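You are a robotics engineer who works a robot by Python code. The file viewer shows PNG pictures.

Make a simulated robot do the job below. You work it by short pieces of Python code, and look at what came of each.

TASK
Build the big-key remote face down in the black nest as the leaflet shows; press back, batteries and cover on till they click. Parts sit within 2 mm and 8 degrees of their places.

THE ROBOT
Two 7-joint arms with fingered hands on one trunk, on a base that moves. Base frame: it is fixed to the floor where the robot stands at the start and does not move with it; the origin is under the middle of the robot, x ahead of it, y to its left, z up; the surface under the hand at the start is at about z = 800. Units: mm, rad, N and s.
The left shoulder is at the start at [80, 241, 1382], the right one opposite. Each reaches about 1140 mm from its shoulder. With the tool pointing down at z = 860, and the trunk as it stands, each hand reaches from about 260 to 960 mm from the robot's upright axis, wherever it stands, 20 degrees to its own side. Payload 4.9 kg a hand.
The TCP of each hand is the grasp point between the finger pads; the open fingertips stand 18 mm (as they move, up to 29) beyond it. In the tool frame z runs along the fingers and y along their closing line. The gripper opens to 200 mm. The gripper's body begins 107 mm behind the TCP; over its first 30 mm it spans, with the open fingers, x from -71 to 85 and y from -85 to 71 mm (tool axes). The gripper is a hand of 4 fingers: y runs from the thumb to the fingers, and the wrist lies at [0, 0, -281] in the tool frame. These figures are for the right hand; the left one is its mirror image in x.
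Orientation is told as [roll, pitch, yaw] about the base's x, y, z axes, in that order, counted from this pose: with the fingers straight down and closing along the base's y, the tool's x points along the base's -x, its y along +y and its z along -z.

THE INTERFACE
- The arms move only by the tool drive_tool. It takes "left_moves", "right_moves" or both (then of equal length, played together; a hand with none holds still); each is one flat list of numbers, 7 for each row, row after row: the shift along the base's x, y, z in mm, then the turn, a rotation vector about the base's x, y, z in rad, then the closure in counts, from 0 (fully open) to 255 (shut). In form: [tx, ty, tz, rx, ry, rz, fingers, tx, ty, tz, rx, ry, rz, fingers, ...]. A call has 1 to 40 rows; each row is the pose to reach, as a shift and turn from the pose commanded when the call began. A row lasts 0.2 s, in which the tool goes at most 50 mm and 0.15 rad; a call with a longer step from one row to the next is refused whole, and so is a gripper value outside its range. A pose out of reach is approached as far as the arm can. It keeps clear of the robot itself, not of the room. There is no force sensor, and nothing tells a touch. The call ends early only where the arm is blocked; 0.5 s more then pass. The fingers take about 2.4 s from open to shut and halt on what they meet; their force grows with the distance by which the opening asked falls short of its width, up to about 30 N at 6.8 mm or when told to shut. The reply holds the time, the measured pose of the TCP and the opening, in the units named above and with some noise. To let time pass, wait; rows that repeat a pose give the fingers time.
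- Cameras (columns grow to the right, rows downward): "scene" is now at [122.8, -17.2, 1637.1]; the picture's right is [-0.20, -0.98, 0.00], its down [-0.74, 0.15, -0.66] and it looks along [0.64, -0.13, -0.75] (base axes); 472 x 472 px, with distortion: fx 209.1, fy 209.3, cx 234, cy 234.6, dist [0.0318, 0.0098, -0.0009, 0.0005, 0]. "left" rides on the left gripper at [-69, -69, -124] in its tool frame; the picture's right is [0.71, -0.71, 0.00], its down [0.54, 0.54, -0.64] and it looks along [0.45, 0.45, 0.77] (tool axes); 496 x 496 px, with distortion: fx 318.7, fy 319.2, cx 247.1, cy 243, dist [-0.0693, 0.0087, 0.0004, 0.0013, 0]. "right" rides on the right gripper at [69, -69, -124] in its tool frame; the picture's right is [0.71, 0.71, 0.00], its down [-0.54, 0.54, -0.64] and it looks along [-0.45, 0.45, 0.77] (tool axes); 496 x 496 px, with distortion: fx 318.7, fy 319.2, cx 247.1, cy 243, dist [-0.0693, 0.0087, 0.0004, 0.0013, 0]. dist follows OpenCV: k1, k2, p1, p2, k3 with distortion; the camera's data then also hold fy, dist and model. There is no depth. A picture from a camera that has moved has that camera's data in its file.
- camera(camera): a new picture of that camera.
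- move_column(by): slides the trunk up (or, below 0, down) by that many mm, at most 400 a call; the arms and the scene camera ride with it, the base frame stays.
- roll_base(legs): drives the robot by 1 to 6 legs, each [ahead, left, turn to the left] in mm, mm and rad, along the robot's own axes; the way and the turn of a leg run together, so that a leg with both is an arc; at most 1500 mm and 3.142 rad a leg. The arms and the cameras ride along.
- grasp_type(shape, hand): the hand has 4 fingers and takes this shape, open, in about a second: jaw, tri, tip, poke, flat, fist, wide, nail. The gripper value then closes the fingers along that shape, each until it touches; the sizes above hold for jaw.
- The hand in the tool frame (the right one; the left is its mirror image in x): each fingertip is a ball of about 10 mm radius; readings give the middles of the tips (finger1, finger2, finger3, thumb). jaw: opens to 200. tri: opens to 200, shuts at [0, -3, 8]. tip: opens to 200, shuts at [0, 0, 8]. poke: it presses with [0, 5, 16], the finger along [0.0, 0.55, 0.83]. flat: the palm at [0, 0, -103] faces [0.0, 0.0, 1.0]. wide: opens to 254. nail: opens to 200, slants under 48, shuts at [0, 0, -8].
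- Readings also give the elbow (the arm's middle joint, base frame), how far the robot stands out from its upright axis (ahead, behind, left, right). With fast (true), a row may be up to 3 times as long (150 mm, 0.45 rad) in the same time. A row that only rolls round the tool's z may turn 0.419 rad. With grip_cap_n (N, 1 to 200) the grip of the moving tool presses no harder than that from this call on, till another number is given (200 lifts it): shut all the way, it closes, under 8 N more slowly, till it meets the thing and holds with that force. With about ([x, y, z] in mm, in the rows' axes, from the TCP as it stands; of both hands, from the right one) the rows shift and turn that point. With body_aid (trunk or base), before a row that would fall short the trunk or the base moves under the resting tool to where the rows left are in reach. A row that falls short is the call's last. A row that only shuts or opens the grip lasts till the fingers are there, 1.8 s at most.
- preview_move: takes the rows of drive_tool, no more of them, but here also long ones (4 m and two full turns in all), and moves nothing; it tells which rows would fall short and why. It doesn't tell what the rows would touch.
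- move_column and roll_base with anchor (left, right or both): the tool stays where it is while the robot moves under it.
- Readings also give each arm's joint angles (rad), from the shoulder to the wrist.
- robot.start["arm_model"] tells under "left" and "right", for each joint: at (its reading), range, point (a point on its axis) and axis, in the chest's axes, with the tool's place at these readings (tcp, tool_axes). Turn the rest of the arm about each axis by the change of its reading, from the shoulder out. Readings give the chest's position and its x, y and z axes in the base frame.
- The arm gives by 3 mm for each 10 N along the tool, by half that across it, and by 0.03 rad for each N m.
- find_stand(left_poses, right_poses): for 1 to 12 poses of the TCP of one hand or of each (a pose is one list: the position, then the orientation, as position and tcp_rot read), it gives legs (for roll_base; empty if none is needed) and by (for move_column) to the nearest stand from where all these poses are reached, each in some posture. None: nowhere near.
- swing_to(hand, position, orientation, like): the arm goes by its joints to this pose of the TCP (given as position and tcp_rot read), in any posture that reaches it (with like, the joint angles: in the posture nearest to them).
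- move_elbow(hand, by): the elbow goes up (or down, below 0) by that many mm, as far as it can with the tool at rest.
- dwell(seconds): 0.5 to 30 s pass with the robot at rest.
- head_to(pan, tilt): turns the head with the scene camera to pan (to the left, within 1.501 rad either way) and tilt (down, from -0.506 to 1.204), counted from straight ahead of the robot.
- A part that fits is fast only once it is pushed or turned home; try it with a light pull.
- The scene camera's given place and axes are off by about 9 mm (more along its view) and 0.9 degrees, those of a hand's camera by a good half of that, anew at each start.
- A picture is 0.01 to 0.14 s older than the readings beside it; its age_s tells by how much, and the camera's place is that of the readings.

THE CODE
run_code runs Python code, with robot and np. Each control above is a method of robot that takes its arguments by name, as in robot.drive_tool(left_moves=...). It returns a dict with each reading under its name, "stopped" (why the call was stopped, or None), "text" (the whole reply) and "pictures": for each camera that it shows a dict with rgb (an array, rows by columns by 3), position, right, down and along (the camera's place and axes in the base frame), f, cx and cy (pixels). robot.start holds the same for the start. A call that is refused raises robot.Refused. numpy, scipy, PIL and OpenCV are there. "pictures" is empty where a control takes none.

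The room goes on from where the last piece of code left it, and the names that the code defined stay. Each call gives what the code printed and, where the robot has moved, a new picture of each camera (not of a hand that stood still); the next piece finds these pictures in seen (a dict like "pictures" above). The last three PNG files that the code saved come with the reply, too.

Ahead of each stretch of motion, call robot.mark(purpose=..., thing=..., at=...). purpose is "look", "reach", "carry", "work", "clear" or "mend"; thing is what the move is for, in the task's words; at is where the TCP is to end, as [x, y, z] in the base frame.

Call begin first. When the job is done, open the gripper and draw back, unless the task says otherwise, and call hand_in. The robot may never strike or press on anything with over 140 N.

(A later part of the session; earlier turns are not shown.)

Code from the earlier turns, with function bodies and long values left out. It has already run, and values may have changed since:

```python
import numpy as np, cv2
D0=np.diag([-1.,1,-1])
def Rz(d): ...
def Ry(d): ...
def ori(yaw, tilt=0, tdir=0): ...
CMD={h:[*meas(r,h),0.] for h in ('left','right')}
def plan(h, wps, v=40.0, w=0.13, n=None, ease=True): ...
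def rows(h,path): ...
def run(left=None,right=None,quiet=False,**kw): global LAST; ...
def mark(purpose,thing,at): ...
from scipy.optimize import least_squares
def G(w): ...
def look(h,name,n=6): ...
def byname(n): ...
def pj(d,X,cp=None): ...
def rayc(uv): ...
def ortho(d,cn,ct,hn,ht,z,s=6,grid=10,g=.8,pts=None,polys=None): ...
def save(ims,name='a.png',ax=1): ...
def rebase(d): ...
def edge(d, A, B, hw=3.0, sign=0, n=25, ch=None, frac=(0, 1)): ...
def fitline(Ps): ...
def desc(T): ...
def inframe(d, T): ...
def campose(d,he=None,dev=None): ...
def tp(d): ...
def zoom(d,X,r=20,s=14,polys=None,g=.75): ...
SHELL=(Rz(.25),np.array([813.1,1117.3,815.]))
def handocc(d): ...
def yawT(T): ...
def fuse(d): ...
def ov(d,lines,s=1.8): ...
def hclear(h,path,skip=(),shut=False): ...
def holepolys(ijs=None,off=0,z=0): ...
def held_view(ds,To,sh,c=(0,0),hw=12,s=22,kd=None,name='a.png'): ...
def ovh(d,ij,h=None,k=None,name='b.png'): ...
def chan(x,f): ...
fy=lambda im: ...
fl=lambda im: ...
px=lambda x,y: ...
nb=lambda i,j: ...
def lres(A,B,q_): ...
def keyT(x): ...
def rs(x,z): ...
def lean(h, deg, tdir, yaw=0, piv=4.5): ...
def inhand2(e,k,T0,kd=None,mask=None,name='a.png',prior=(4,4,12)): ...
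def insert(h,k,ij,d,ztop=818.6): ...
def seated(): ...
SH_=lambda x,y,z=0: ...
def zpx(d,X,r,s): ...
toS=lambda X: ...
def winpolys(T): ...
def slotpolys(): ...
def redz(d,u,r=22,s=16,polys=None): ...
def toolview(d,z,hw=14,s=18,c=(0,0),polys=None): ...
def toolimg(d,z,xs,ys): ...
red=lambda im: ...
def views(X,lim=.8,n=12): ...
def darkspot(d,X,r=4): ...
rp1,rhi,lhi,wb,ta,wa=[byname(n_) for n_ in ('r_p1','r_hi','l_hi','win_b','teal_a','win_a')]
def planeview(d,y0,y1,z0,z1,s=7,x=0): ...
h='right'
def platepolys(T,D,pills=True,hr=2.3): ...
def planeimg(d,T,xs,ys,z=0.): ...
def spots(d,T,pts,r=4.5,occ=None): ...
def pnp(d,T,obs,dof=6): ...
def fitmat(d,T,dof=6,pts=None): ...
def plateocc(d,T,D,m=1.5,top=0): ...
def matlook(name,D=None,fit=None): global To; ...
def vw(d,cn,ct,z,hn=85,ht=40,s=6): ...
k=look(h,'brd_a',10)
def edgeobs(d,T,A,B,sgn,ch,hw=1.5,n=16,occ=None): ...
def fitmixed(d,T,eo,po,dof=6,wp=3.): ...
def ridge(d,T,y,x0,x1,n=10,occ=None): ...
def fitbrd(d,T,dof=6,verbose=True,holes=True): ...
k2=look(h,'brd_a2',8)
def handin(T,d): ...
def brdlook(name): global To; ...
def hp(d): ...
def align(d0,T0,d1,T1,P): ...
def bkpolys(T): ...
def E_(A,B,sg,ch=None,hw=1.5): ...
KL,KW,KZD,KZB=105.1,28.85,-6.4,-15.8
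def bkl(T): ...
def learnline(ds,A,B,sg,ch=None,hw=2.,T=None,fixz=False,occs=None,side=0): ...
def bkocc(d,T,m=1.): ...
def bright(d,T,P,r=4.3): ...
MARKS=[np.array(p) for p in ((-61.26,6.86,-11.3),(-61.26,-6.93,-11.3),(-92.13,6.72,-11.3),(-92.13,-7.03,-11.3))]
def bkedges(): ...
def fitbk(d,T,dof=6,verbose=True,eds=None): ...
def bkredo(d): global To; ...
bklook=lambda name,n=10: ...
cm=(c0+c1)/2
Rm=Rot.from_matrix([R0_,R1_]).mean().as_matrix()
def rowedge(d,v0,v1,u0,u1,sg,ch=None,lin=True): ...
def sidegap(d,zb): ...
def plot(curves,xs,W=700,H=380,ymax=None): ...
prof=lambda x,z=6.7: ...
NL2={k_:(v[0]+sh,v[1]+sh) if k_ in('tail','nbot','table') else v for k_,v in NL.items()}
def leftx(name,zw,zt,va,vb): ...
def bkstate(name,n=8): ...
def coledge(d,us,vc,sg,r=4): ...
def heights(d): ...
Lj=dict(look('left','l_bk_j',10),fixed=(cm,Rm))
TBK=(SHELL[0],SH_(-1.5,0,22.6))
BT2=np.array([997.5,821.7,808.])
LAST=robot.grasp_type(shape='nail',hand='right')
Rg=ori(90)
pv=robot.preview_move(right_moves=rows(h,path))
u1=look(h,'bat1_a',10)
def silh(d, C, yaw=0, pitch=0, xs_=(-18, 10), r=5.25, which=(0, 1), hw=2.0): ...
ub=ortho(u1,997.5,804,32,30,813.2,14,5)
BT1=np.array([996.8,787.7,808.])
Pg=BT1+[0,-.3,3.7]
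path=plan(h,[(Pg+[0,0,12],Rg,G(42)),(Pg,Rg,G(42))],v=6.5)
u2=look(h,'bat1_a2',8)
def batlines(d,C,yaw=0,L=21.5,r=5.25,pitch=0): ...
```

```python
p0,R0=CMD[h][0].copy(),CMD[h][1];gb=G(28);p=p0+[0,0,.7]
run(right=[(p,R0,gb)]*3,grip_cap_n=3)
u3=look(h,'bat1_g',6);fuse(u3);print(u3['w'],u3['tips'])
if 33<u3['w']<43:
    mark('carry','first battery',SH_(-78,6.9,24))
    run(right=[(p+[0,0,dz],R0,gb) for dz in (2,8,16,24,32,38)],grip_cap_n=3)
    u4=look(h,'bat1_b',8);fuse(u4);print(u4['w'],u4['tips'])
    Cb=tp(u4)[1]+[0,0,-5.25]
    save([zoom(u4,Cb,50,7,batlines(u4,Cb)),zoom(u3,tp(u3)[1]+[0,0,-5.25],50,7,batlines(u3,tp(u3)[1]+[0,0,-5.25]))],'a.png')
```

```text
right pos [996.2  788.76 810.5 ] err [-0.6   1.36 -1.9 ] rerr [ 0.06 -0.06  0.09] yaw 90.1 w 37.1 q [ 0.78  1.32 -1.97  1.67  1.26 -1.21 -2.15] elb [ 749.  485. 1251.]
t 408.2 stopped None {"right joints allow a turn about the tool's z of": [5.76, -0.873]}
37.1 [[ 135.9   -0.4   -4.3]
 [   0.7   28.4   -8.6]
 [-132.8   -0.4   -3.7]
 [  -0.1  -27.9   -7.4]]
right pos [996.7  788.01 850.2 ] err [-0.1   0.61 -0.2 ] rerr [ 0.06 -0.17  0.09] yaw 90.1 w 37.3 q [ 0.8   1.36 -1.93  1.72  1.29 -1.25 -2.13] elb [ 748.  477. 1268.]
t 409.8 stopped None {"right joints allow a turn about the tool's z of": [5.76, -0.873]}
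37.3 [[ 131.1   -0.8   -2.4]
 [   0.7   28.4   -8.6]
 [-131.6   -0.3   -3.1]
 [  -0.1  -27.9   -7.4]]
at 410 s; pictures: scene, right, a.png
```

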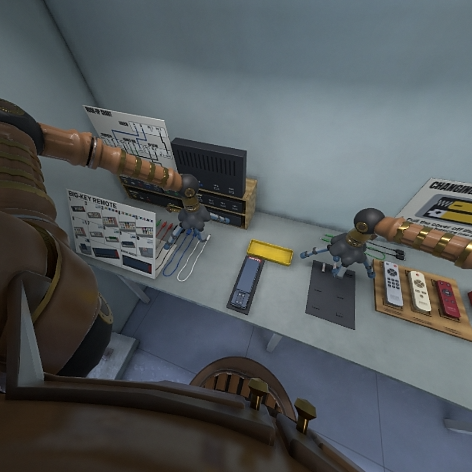

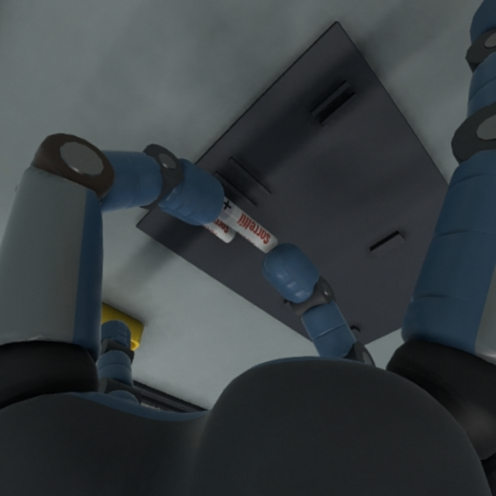

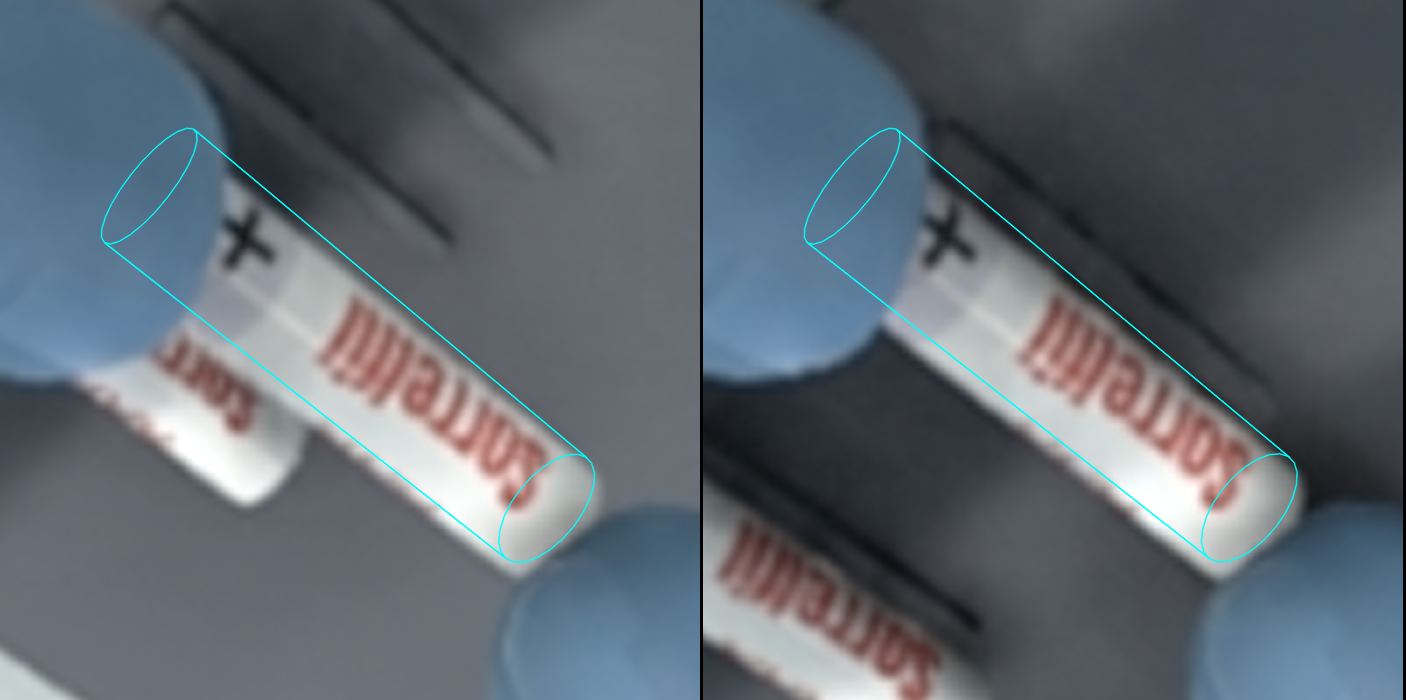

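```python
BK_=lambda x,y,z:TBK[1]+TBK[0]@np.array([x,y,z],float)
OFF=np.array([-.4,.45,-3.8]);Rb=ori(90.25)
p=BK_(-77.1,6.9,9.5)-OFF
path=plan(h,[([950,860,864],None,gb),(p+[14,-22,13],Rb,gb),(p,Rb,gb)],v=38)
print(len(path),hclear(h,path))
run(right=path,grip_cap_n=3)
v1=look(h,'bat1_c',10);fuse(v1);print(desc(tp(v1)),v1['w'])
Cb=tp(v1)[1]+OFF
def bayl(T):
    P=[[(-53.8,y,-6.4),(-101,y,-6.4)] for y in (12.85,-12.85)]+[[(-56.5,y,-6.4),(-96.3,y,-6.4)] for y in (1,-1)]+[[(x,-12.8,-1.7),(x,12.8,-1.7)] for x in (-53.8,-101,-102.5)]+[[(-47.5,-KW,0),(-47.5,KW,0)],[(-KL,-24,KZD),(-KL,24,KZD)]]
    P+=[[(-47.5,y,0),(100,y,0)] for y in (KW,-KW)]+[[(-100,y,KZD),(-47.5,y,KZD)] for y in (KW,-KW)]
    return [np.array(l,float)@T[0].T+T[1] for l in P]+[np.array([m_+[0,-3.3,0],m_+[0,3.3,0]])@T[0].T+T[1] for m_ in MARKS]
save([ov(v1,bayl(TBK)+batlines(v1,Cb),3)[150:1150,150:1350]],'a.png')
```

```text
13 {'tray': (35.0, 0), 'remotes': (49.7, 0), 'posts': (31.0, 12)}
right pos [ 735.85 1123.37  850.2 ] err [ 0.98 -0.04 -0.7 ] rerr [ 0.34 -0.06 -0.33] yaw 89.9 w 36.6 q [ 0.2   1.17 -1.88  2.    1.07 -1.47 -1.25] elb [ 822.  720. 1194.]
t 412.8 stopped None {"right joints allow a turn about the tool's z of": [4.712, -1.92]}
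pos [ 736.08 1123.61  849.56] roll -179.98 pitch 0.35 yaw -90.01 36.6
at 413 s; pictures: scene, right, a.png
```

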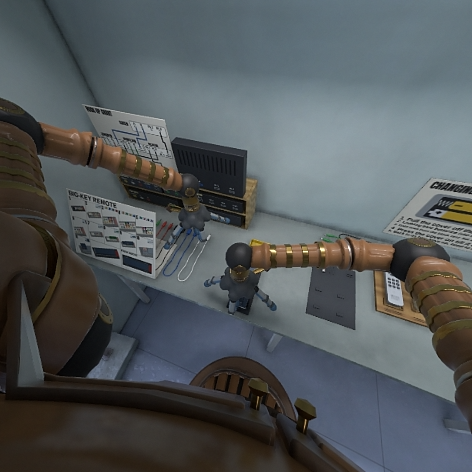

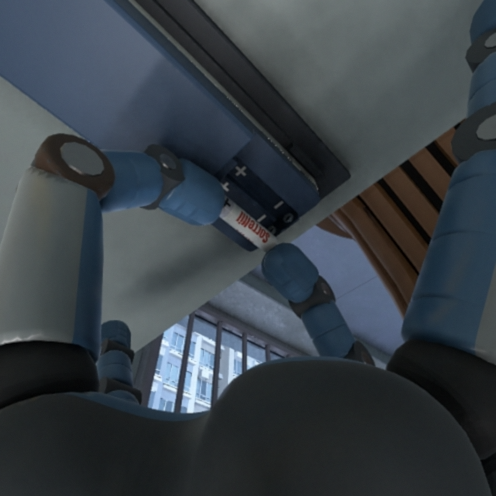

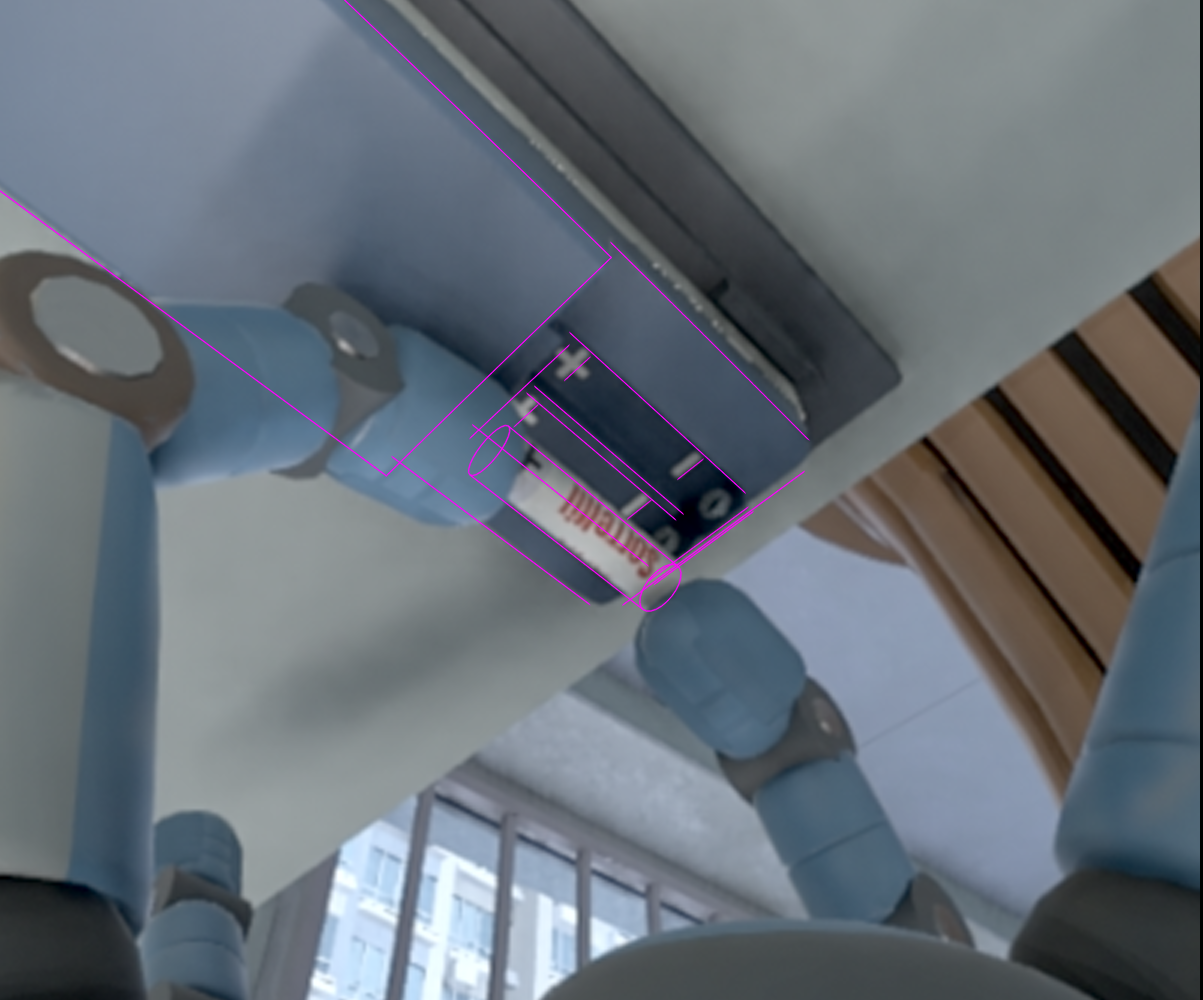

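```python
def locbay(d,marks=(1,3),verbose=True,eds=None,zs=.7):
    fuse(d);d0=d['dev'].copy();sc=np.r_[1,1,1,.003,.003,.003];pw=np.r_[1/.9,1/.9,1/zs,[1/np.radians(.12)]*3];occ=handocc(d)
    eds=eds or [([-30,KW,0],[95,KW,0],1,None,24),([-30,KW,0],[95,KW,0],1,None,1)]
    for it in range(3):
        po=[(MARKS[i]@TBK[0].T+TBK[1],bright(d,TBK,MARKS[i])[1]) for i in marks]
        eo=[]
        for A,B,sg,ch,n in eds: eo+=edgeobs(d,TBK,A,B,sg,ch,2 if it==0 else .8,n,occ)
        eo=[(o[0]@TBK[0].T+TBK[1],o[1]@TBK[0].T+TBK[1],o[2]) for o in eo]
        for k_,sg in (('nbot',-1),('tail',1)):
            eo+=[(o[0]@SHELL[0].T+SHELL[1],o[1]@SHELL[0].T+SHELL[1],o[2]) for o in edgeobs(d,SHELL,NL2[k_][0],NL2[k_][1] if k_=='nbot' else NL2[k_][0]+[0,18,0],sg,None,2 if it==0 else .8,12 if k_=='nbot' else 4,occ)]
        A=np.array([o[0] for o in eo]);B=np.array([o[1] for o in eo]);vc=rayc(np.array([o[2] for o in eo]));vc/=np.linalg.norm(vc,axis=1,keepdims=True)
        def f(x):
            cp=campose(d,dev=x*sc);nn=np.cross(A-cp[0],B-cp[0]);nn/=np.linalg.norm(nn,axis=1,keepdims=True);r_=((vc@cp[1].T)*nn).sum(1)*319/.8
            rp=np.ravel([(pj(d,X,cp)-u)/.15 for X,u in po])
            return np.r_[np.sign(r_)*np.sqrt(.4*np.log1p(r_*r_/.4)),rp,(x*sc-d0)*pw]
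        s=least_squares(f,d['dev']/sc);d['dev']=s.x*sc
    if verbose: print(d['name'],'edges',len(eo),'med',np.median(np.abs(s.fun[:len(eo)])*.8).round(2),'marks px',(s.fun[len(eo):-6]*.15).round(2),'corr',(d['dev']-d0)*[1,1,1,57.3,57.3,57.3],'\n TCP in back',handin(TBK,d))
def batoff(d,z=-3.8):
    # centre of the held battery from its far outline and its minus end, at a known height under the TCP
    R,p=tp(d);yw=yawT((R@D0.T,p))-90;C=p+[OFF[0],OFF[1],z];T_,P=silh(d,C,yw,xs_=(-17,9));c_,an_,sd=fitline(P[0]);c2,an2,sd2=fitline(P[1])
    print('  far edge',c_.round(2),round(an_,2),round(sd,2),'near',c2.round(2),round(an2,2),round(sd2,2));return C
locbay(v1);Cb=batoff(v1);batoff(u4);batoff(u3)
save([zoom(v1,Cb+[0,-3,-5],45,10,bayl(TBK)+batlines(v1,Cb))],'a.png')
save([toolview(x,1.45,hw=30,s=12) for x in (u4,v1)],'b.png')
```

```text
bat1_c edges 15 med 0.35 marks px [-0.05  0.02  0.08 -0.06] corr [-1.27  0.09  0.19  0.01  0.02  0.04] 
 TCP in back pos [-76.77   6.74  12.15] roll 0.00 pitch -0.36 yaw 89.78
  far edge [-4.    4.67] -0.25 0.08 near [-3.41 -5.92] -0.01 0.01
  far edge [-4.    5.17] 1.72 0.15 near [-3.89 -5.52] 0.82 0.02
  far edge [-4.    5.22] 0.8 0.09 near [-4.32 -5.43] 0.54 0.05
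at 413 s; pictures: a.png, b.png
```

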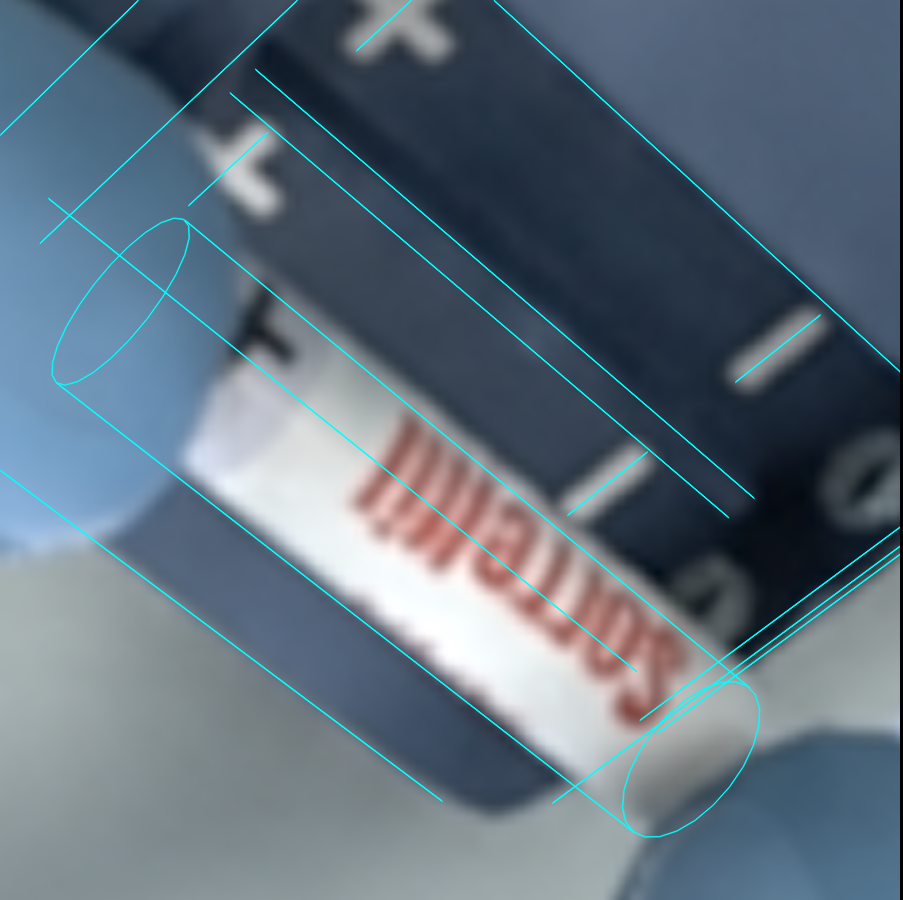

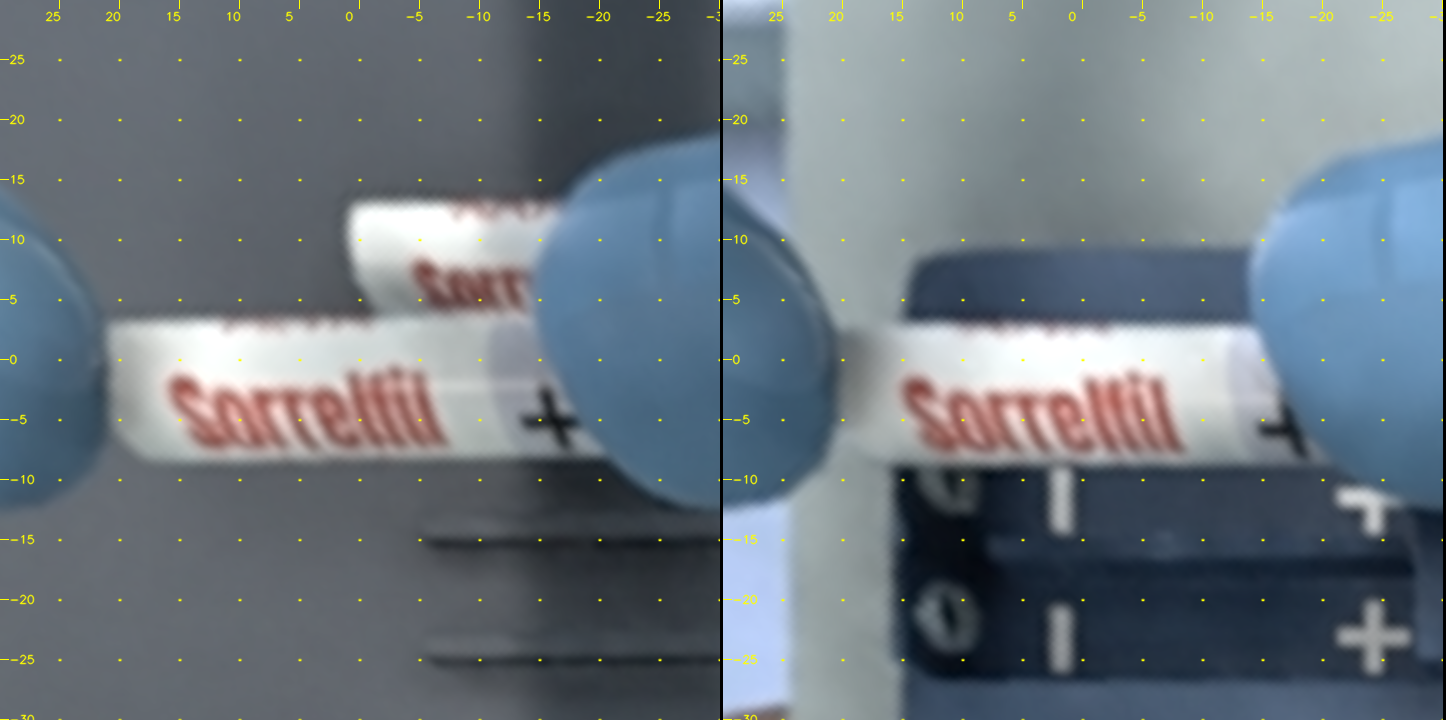

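```python
OFF=np.array([0,.45,-5.]);p0,R0=CMD[h][0].copy(),CMD[h][1]
run(right=[(p0+[-.6*min(1,s_*3),-.3*min(1,s_*3),-9.9*s_],R0,gb) for s_ in (.15,.4,.65,.85,1,1)],grip_cap_n=3)
v2=look(h,'bat1_d',10);locbay(v2);Cb=batoff(v2,-5.);print(v2['w'],v2['tips'])
save([zoom(v2,Cb+[0,-3,0],45,10,bayl(TBK)+batlines(v2,Cb))],'a.png')
save([toolview(x,1.45,hw=30,s=12) for x in (v1,v2)],'b.png')
```

```text
right pos [ 734.03 1122.89  842.6 ] err [-0.24 -0.22  1.6 ] rerr [ 0.46 -0.17 -0.33] yaw 89.9 w 37.1 q [ 0.2   1.16 -1.89  1.99  1.06 -1.46 -1.25] elb [ 824.  720. 1188.]
t 414.1 stopped None {"right joints allow a turn about the tool's z of": [4.712, -1.92]}
bat1_d edges 14 med 0.31 marks px [ 0.03 -0.09 -0.02  0.04] corr [ 0.49  0.27 -0.15  0.02  0.02 -0.01] 
 TCP in back pos [-76.61   6.77   3.51] roll -0.16 pitch -0.44 yaw 89.67
  far edge [-4.    5.22] -0.1 0.08 near [-2.56 -5.41] -0.03 0.02
37.1 [[ 131.1   -0.8   -2.4]
 [   0.4   28.3   -8.2]
 [-131.6   -0.3   -3.1]
 [   0.   -26.9   -7.8]]
at 415 s; pictures: scene, right, a.png, b.png
```

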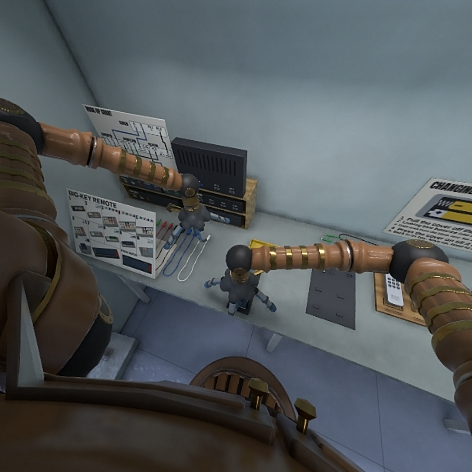

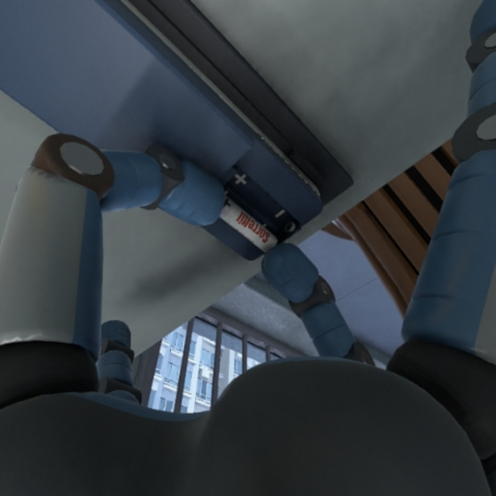

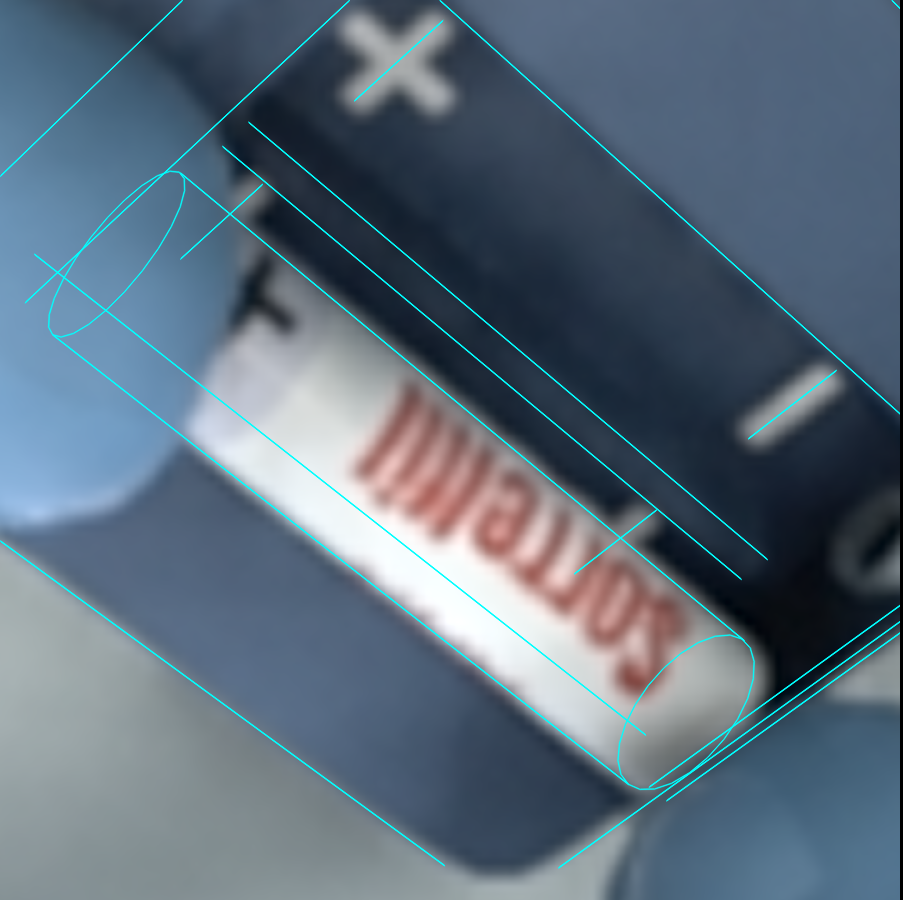

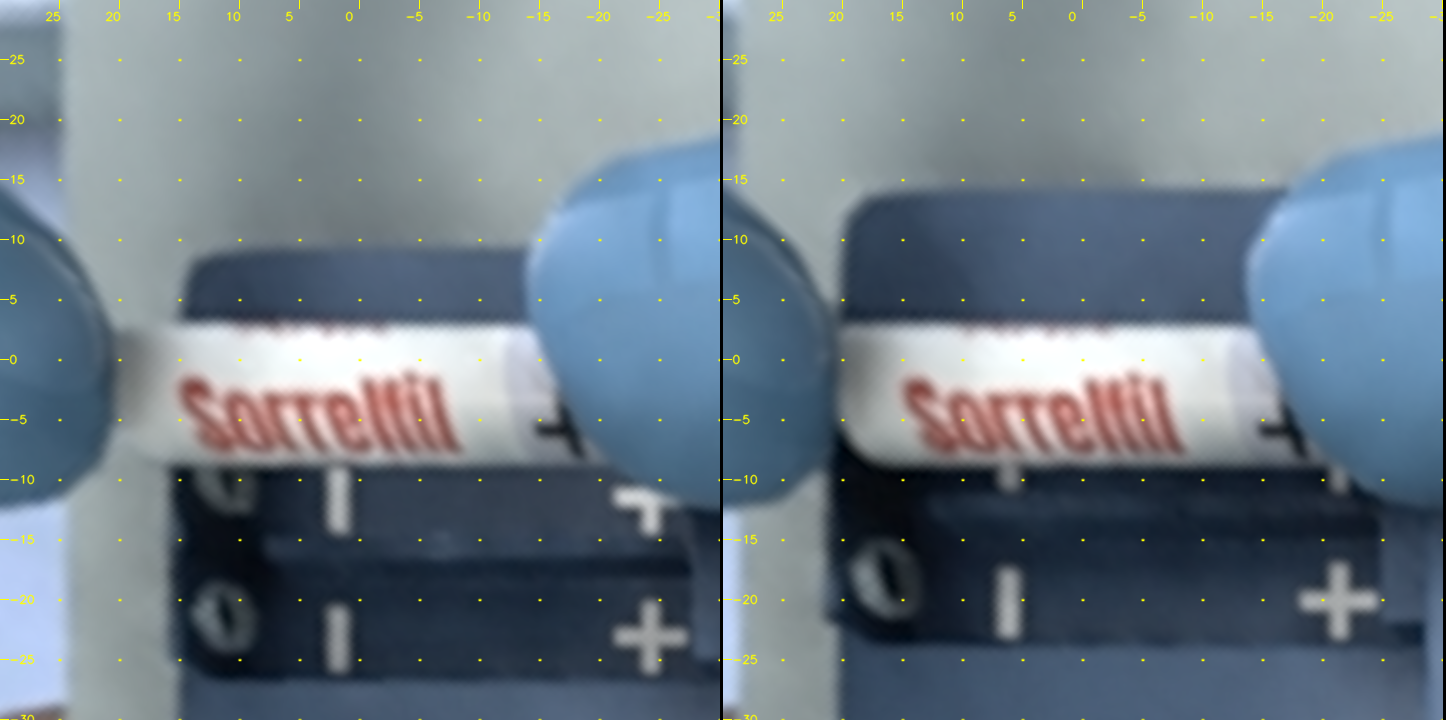

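```python
p0,R0=CMD[h][0].copy(),CMD[h][1];p=p0+[-.4,-.1,-1.1]
run(right=[(p,R0,gb),(p,R0,gb)],grip_cap_n=3,quiet=True)
mark('clear','first battery',p+[0,0,14])
run(right=[(p,R0,G(43)),(p+[0,0,.5],R0,G(43)),(p+[0,0,3],R0,G(43)),(p+[0,0,9],R0,G(43)),(p+[0,0,14],R0,G(43))],grip_cap_n=10)
v3=look(h,'bat1_e',10);locbay(v3)
def batin(d,y,z=-6.05):
    C=BK_(-77,y,z);T_,P=silh(d,C,.25,xs_=(-18,12),hw=2.5);c_,an_,sd=fitline(P[0]);v=campose(d)[0]-C;sl=abs(v[1])/np.hypot(v[1],v[2])
    print('  far edge off %.2f (as height %.2f) slant %.2f (as pitch %.2f)'%(c_[1]-5.25,(c_[1]-5.25)/sl,an_,an_/sl));return C
C=batin(v3,6.9)
save([zoom(v3,C,45,10,bayl(TBK)+batlines(v3,C,L=21.8)),zoom(v3,C,45,10)[:,150:]],'a.png')
Lk=dict(look('left','l_bat1',10),fixed=(cm,Rm));save([zoom(x,SH_(-65,0,20),30,12) for x in (Lj,Lk)],'b.png')
```

```text
right pos [ 734.19 1123.94  855.5 ] err [0.32 0.93 1.6 ] rerr [ 0.4  -0.06 -0.27] yaw 90.0 w 42.4 q [ 0.2   1.17 -1.88  2.    1.07 -1.48 -1.25] elb [ 826.  721. 1193.]
t 420.9 stopped None {"right joints allow a turn about the tool's z of": [4.712, -1.92]}
bat1_e edges 15 med 0.31 marks px [-0.01 -0.02  0.02 -0.01] corr [-0.86 -0.32 -0.28  0.    0.07 -0.05] 
 TCP in back pos [-78.16   6.99  15.65] roll -0.02 pitch -0.40 yaw 89.69
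  far edge off 2.37 (as height 5.51) slant 0.42 (as pitch 0.97)
at 421 s; pictures: scene, right, a.png, b.png
```

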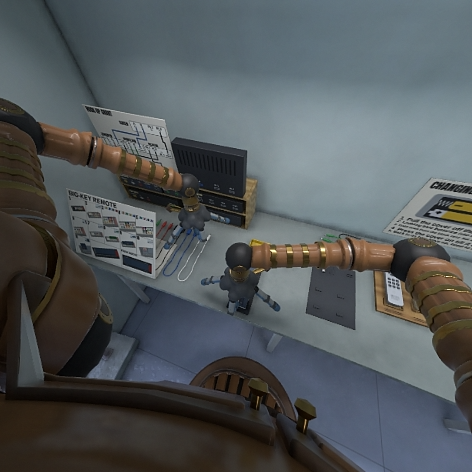

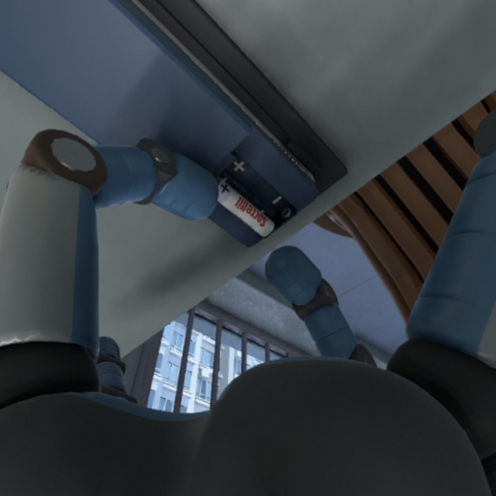

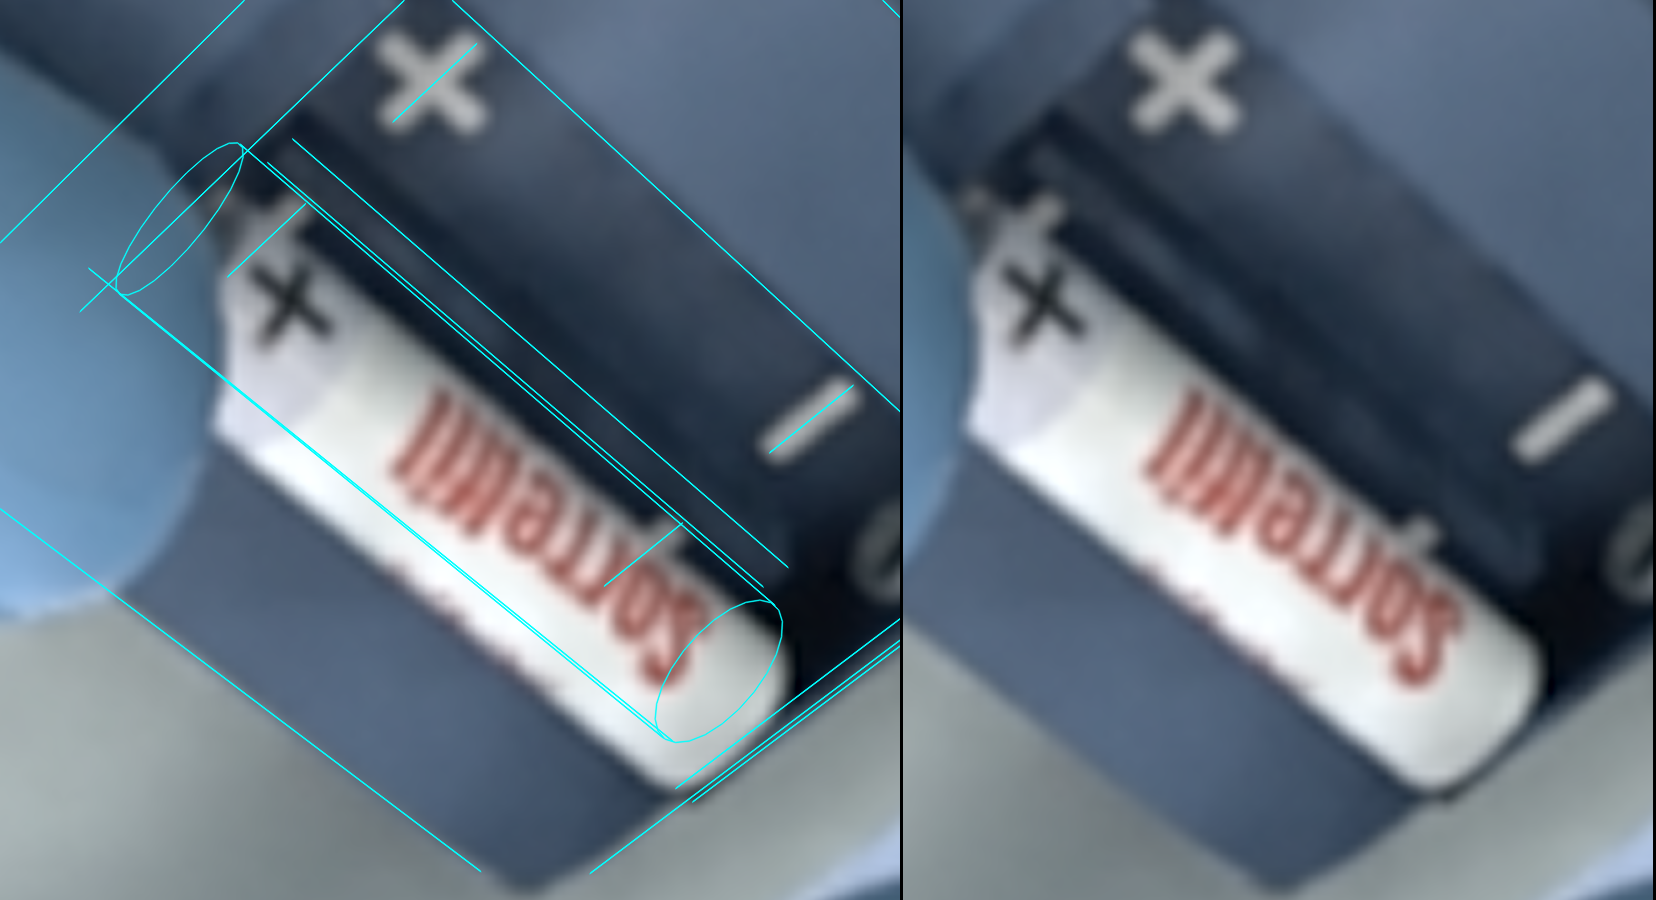

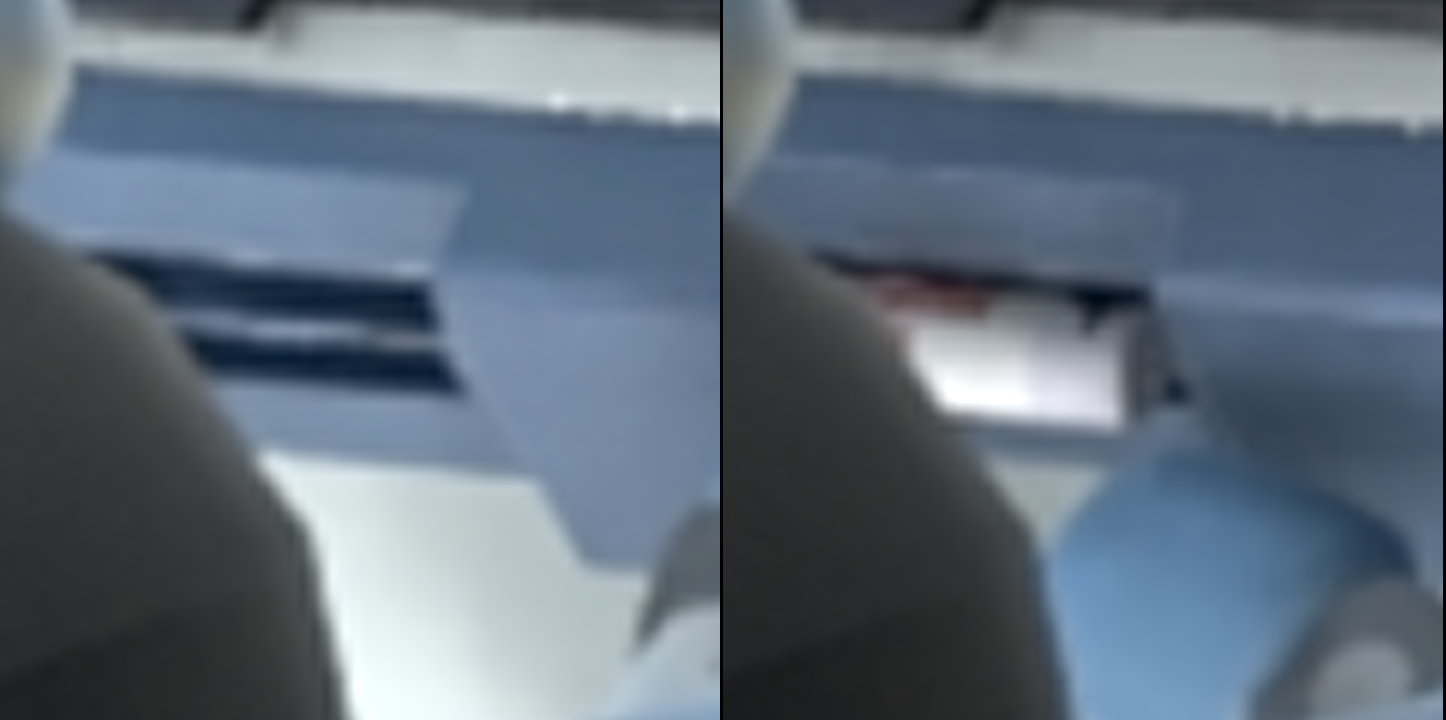

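```python
def leftbat(Lx,y,z=-1.):
    # far/top outline of the battery seen from the left camera, against the deck's edge
    C=BK_(-77,y,z);T_,P=silh(Lx,C,.25,xs_=(3,18),hw=3);v=campose(Lx)[0]-C;w_=T_[0][:,1]
    ref=edge(inframe(Lx,TBK),[-80,KW,KZD],[-52,KW,KZD],2.5,-1,12)[:,1]
    print('left: across dir',w_.round(2),'edges',np.median(P[0][:,1]).round(2),np.median(P[1][:,1]).round(2),'deck edge y',np.median(ref).round(2))
    return T_,P
T_,P=leftbat(Lk,6.9)
T2,P2=silh(v3,BK_(-77,6.9,-1),.25,xs_=(-18,12));print('right: across',T2[0][:,1].round(2),np.median(P2[0][:,1]),np.median(P2[1][:,1]))
save([zoom(Lk,SH_(-65,0,20),30,14,bayl(TBK)+batlines(Lk,BK_(-77,6.9,-1),L=21.8)),zoom(v3,BK_(-77,6.9,-1),42,10,bayl(TBK)+batlines(v3,BK_(-77,6.9,-1),L=21.8))],'a.png')
```

```text
left: across dir [-0.    0.42 -0.91] edges 2.63 -5.37 deck edge y 31.27
right: across [-0.    0.9   0.44] 5.240101858544042 -5.419723828742956
at 421 s; pictures: a.png
```

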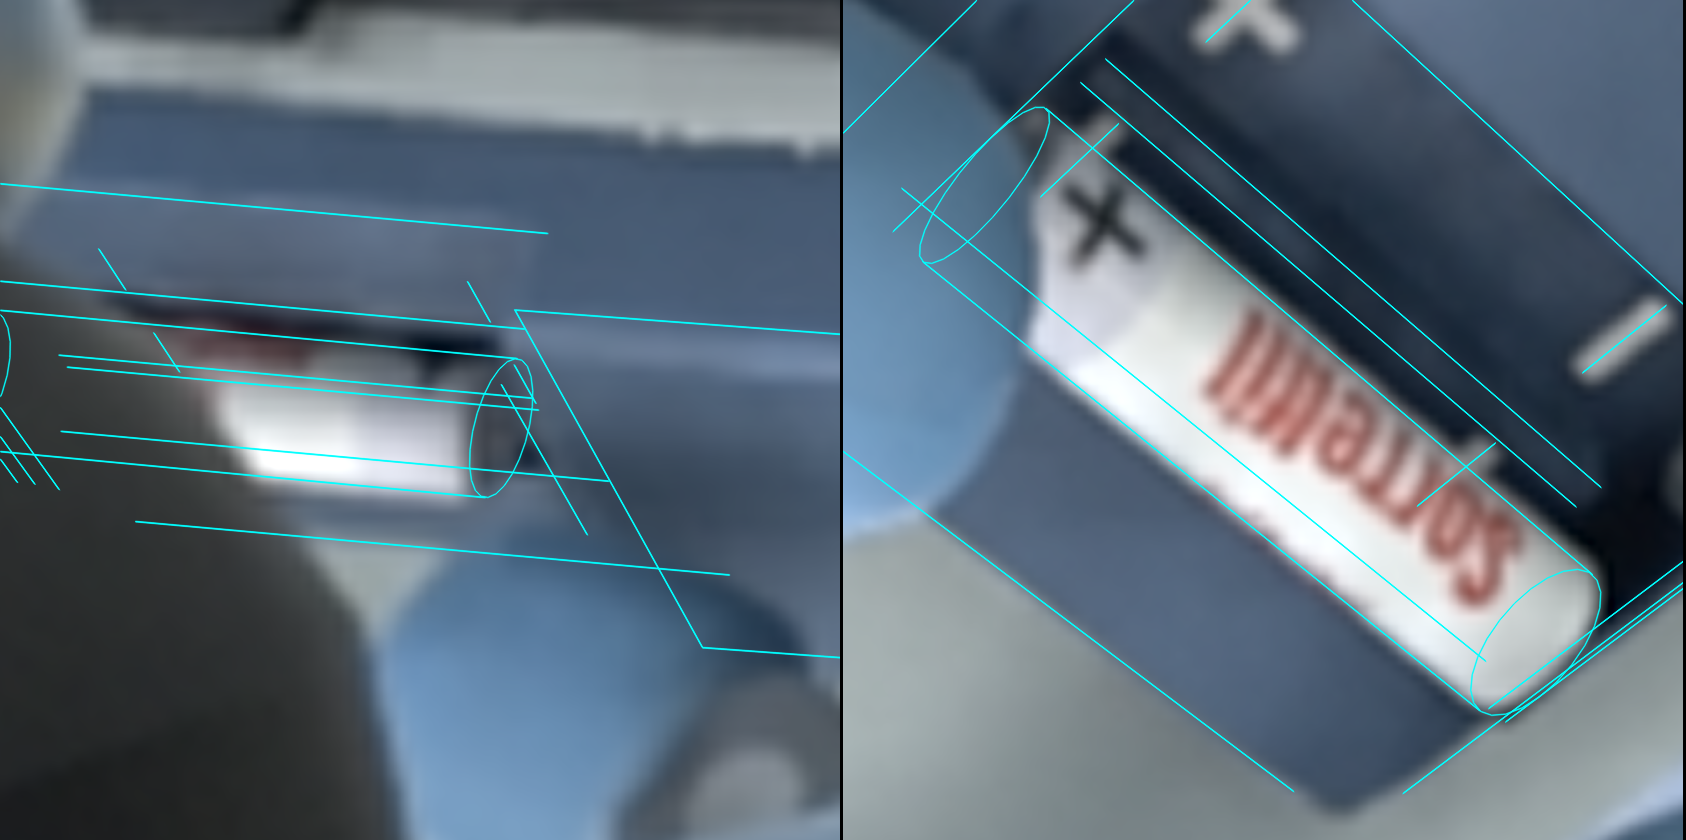

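```python
rebase(v3)
Rb=ori(90.25);P0=BK_(-78,6.9,0);gq=G(5)
mark('work','first battery',P0)
path=[(P0+[0,0,14],Rb,G(25)),(P0+[0,0,12],Rb,gq),(P0+[0,0,10],Rb,gq),(P0+[0,0,8.5],Rb,gq)]+[(P0+[0,0,z],Rb,gq) for z in (6.5,4.5,2.5,.5,-1.5,-3.3,-4.8,-4.8)]
run(right=path,grip_cap_n=30)
v4=look(h,'bat1_p',8);locbay(v4);print(v4['w'],v4['tips'])
Lp=dict(look('left','l_bat1p',8),fixed=(cm,Rm))
save([zoom(Lp,SH_(-65,0,20),30,14),zoom(v4,BK_(-77,6.9,-6),42,10,bayl(TBK)+batlines(v4,BK_(-77,6.9,-6.5),L=21.8))],'a.png')
```

```text
rebase right [ 733.41 1123.94  853.25] shift [-0.46  0.93 -0.65] [ 0.4  -0.02 -0.31]
right pos [ 734.58 1123.48  836.2 ] err [ 1.01 -0.37  3.4 ] rerr [ 0.   -0.17  0.3 ] yaw 90.5 w 4.9 q [ 0.19  1.16 -1.9   1.97  1.05 -1.46 -1.26] elb [ 818.  724. 1186.]
t 423.5 stopped None {"right joints allow a turn about the tool's z of": [4.712, -1.92]}
bat1_p edges 16 med 0.19 marks px [-0.14  0.14  0.11 -0.11] corr [-0.72  0.34  0.37 -0.03  0.03  0.01] 
 TCP in back pos [-77.66   7.19  -1.89] roll -0.15 pitch 0.04 yaw 90.29
4.9 [[ 146.     0.3  -13.8]
 [  -0.2   10.6  -10.1]
 [-146.5    0.   -13.2]
 [  -0.3   -9.8   -9.8]]
at 426 s; pictures: scene, right, a.png
```

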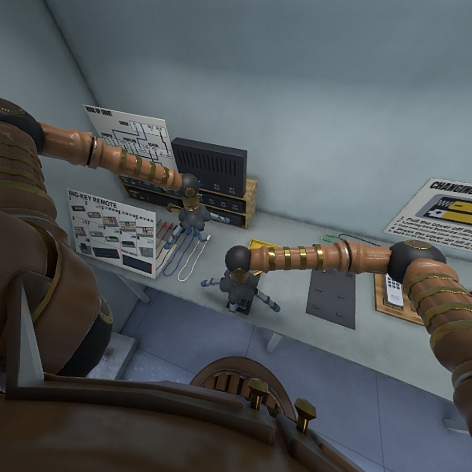

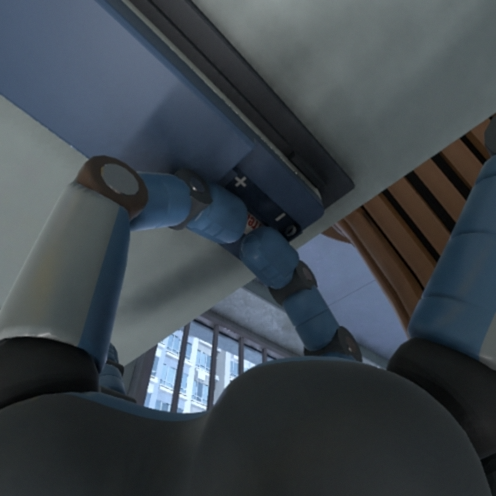

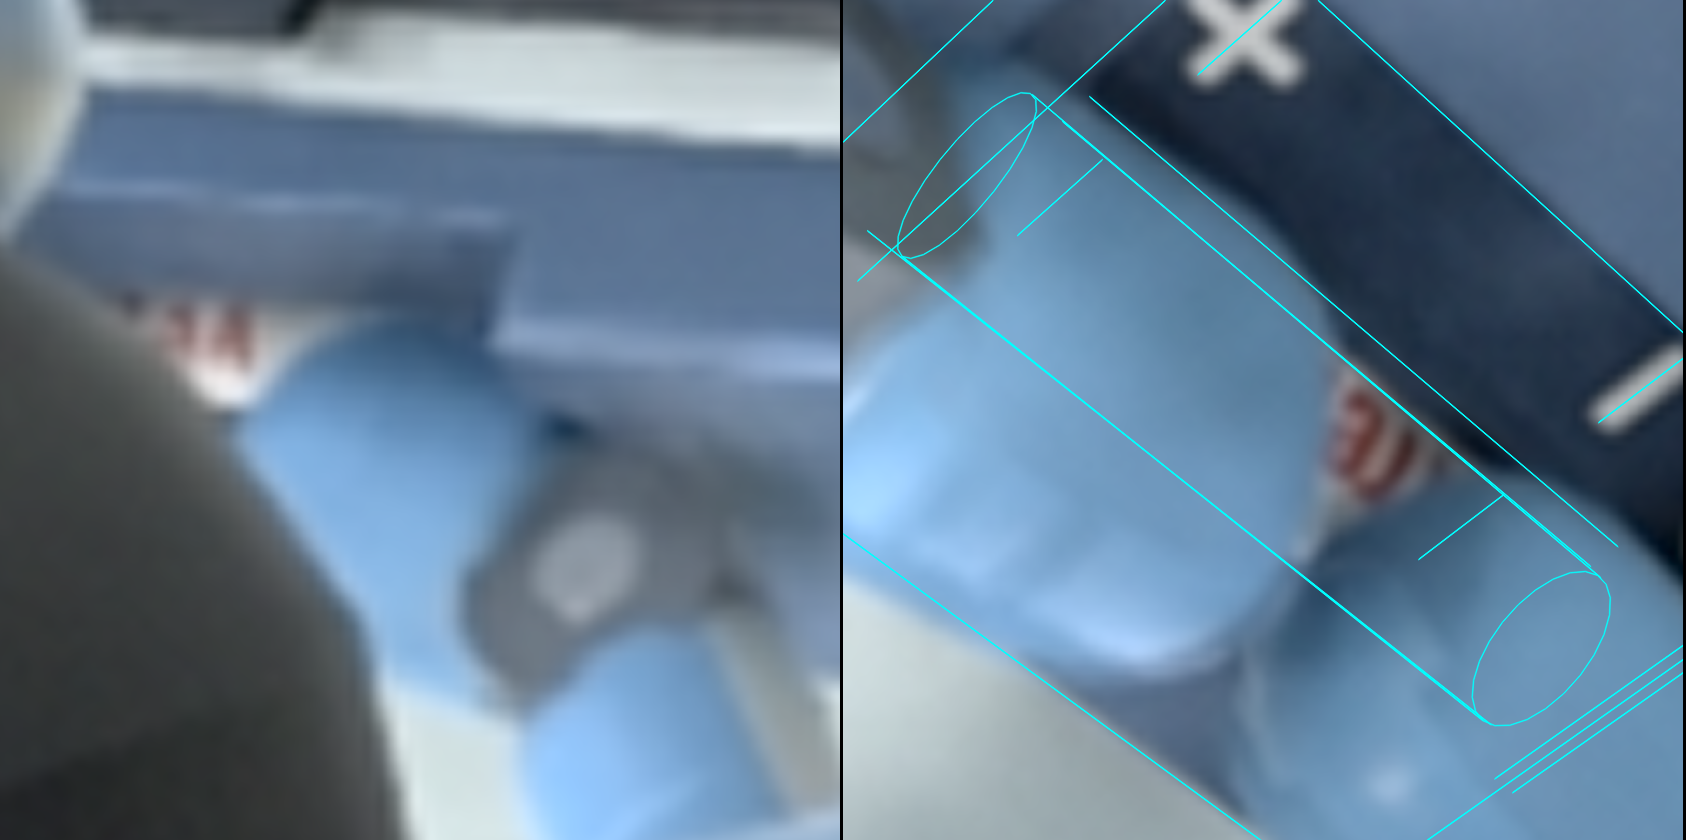

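```python
mark('clear','first battery',P0+[0,0,20])
run(right=[(P0+[0,0,z],Rb,g_) for z,g_ in ((-1.5,gq),(4,gq),(11,G(20)),(17,G(38)),(20,G(43)))],grip_cap_n=10)
v5=look(h,'bat1_f',10);locbay(v5);C=batin(v5,6.9,-6.9)
Lq=dict(look('left','l_bat1f',10),fixed=(cm,Rm));leftbat(Lq,6.9,-6.9)
save([zoom(Lq,SH_(-65,0,20),30,14),zoom(v5,C,42,10,bayl(TBK)+batlines(v5,C,L=21.8))],'a.png')
```

```text
right pos [ 733.73 1123.56  857.9 ] err [ 0.16 -0.3   0.3 ] rerr [-0.11 -0.06  0.3 ] yaw 90.5 w 45.3 q [ 0.19  1.18 -1.87  2.    1.08 -1.49 -1.25] elb [ 825.  721. 1193.]
t 427.3 stopped None {"right joints allow a turn about the tool's z of": [4.712, -1.92]}
bat1_f edges 16 med 0.16 marks px [-0.06 -0.06  0.02  0.08] corr [ 0.18 -0.28  0.5  -0.02  0.06 -0.07] 
 TCP in back pos [-77.37   6.35  19.82] roll -0.07 pitch 0.14 yaw 90.17
  far edge off -0.06 (as height -0.15) slant -0.03 (as pitch -0.08)
left: across dir [-0.    0.44 -0.9 ] edges 2.12 -5.74 deck edge y 31.05
at 427 s; pictures: scene, right, a.png
```

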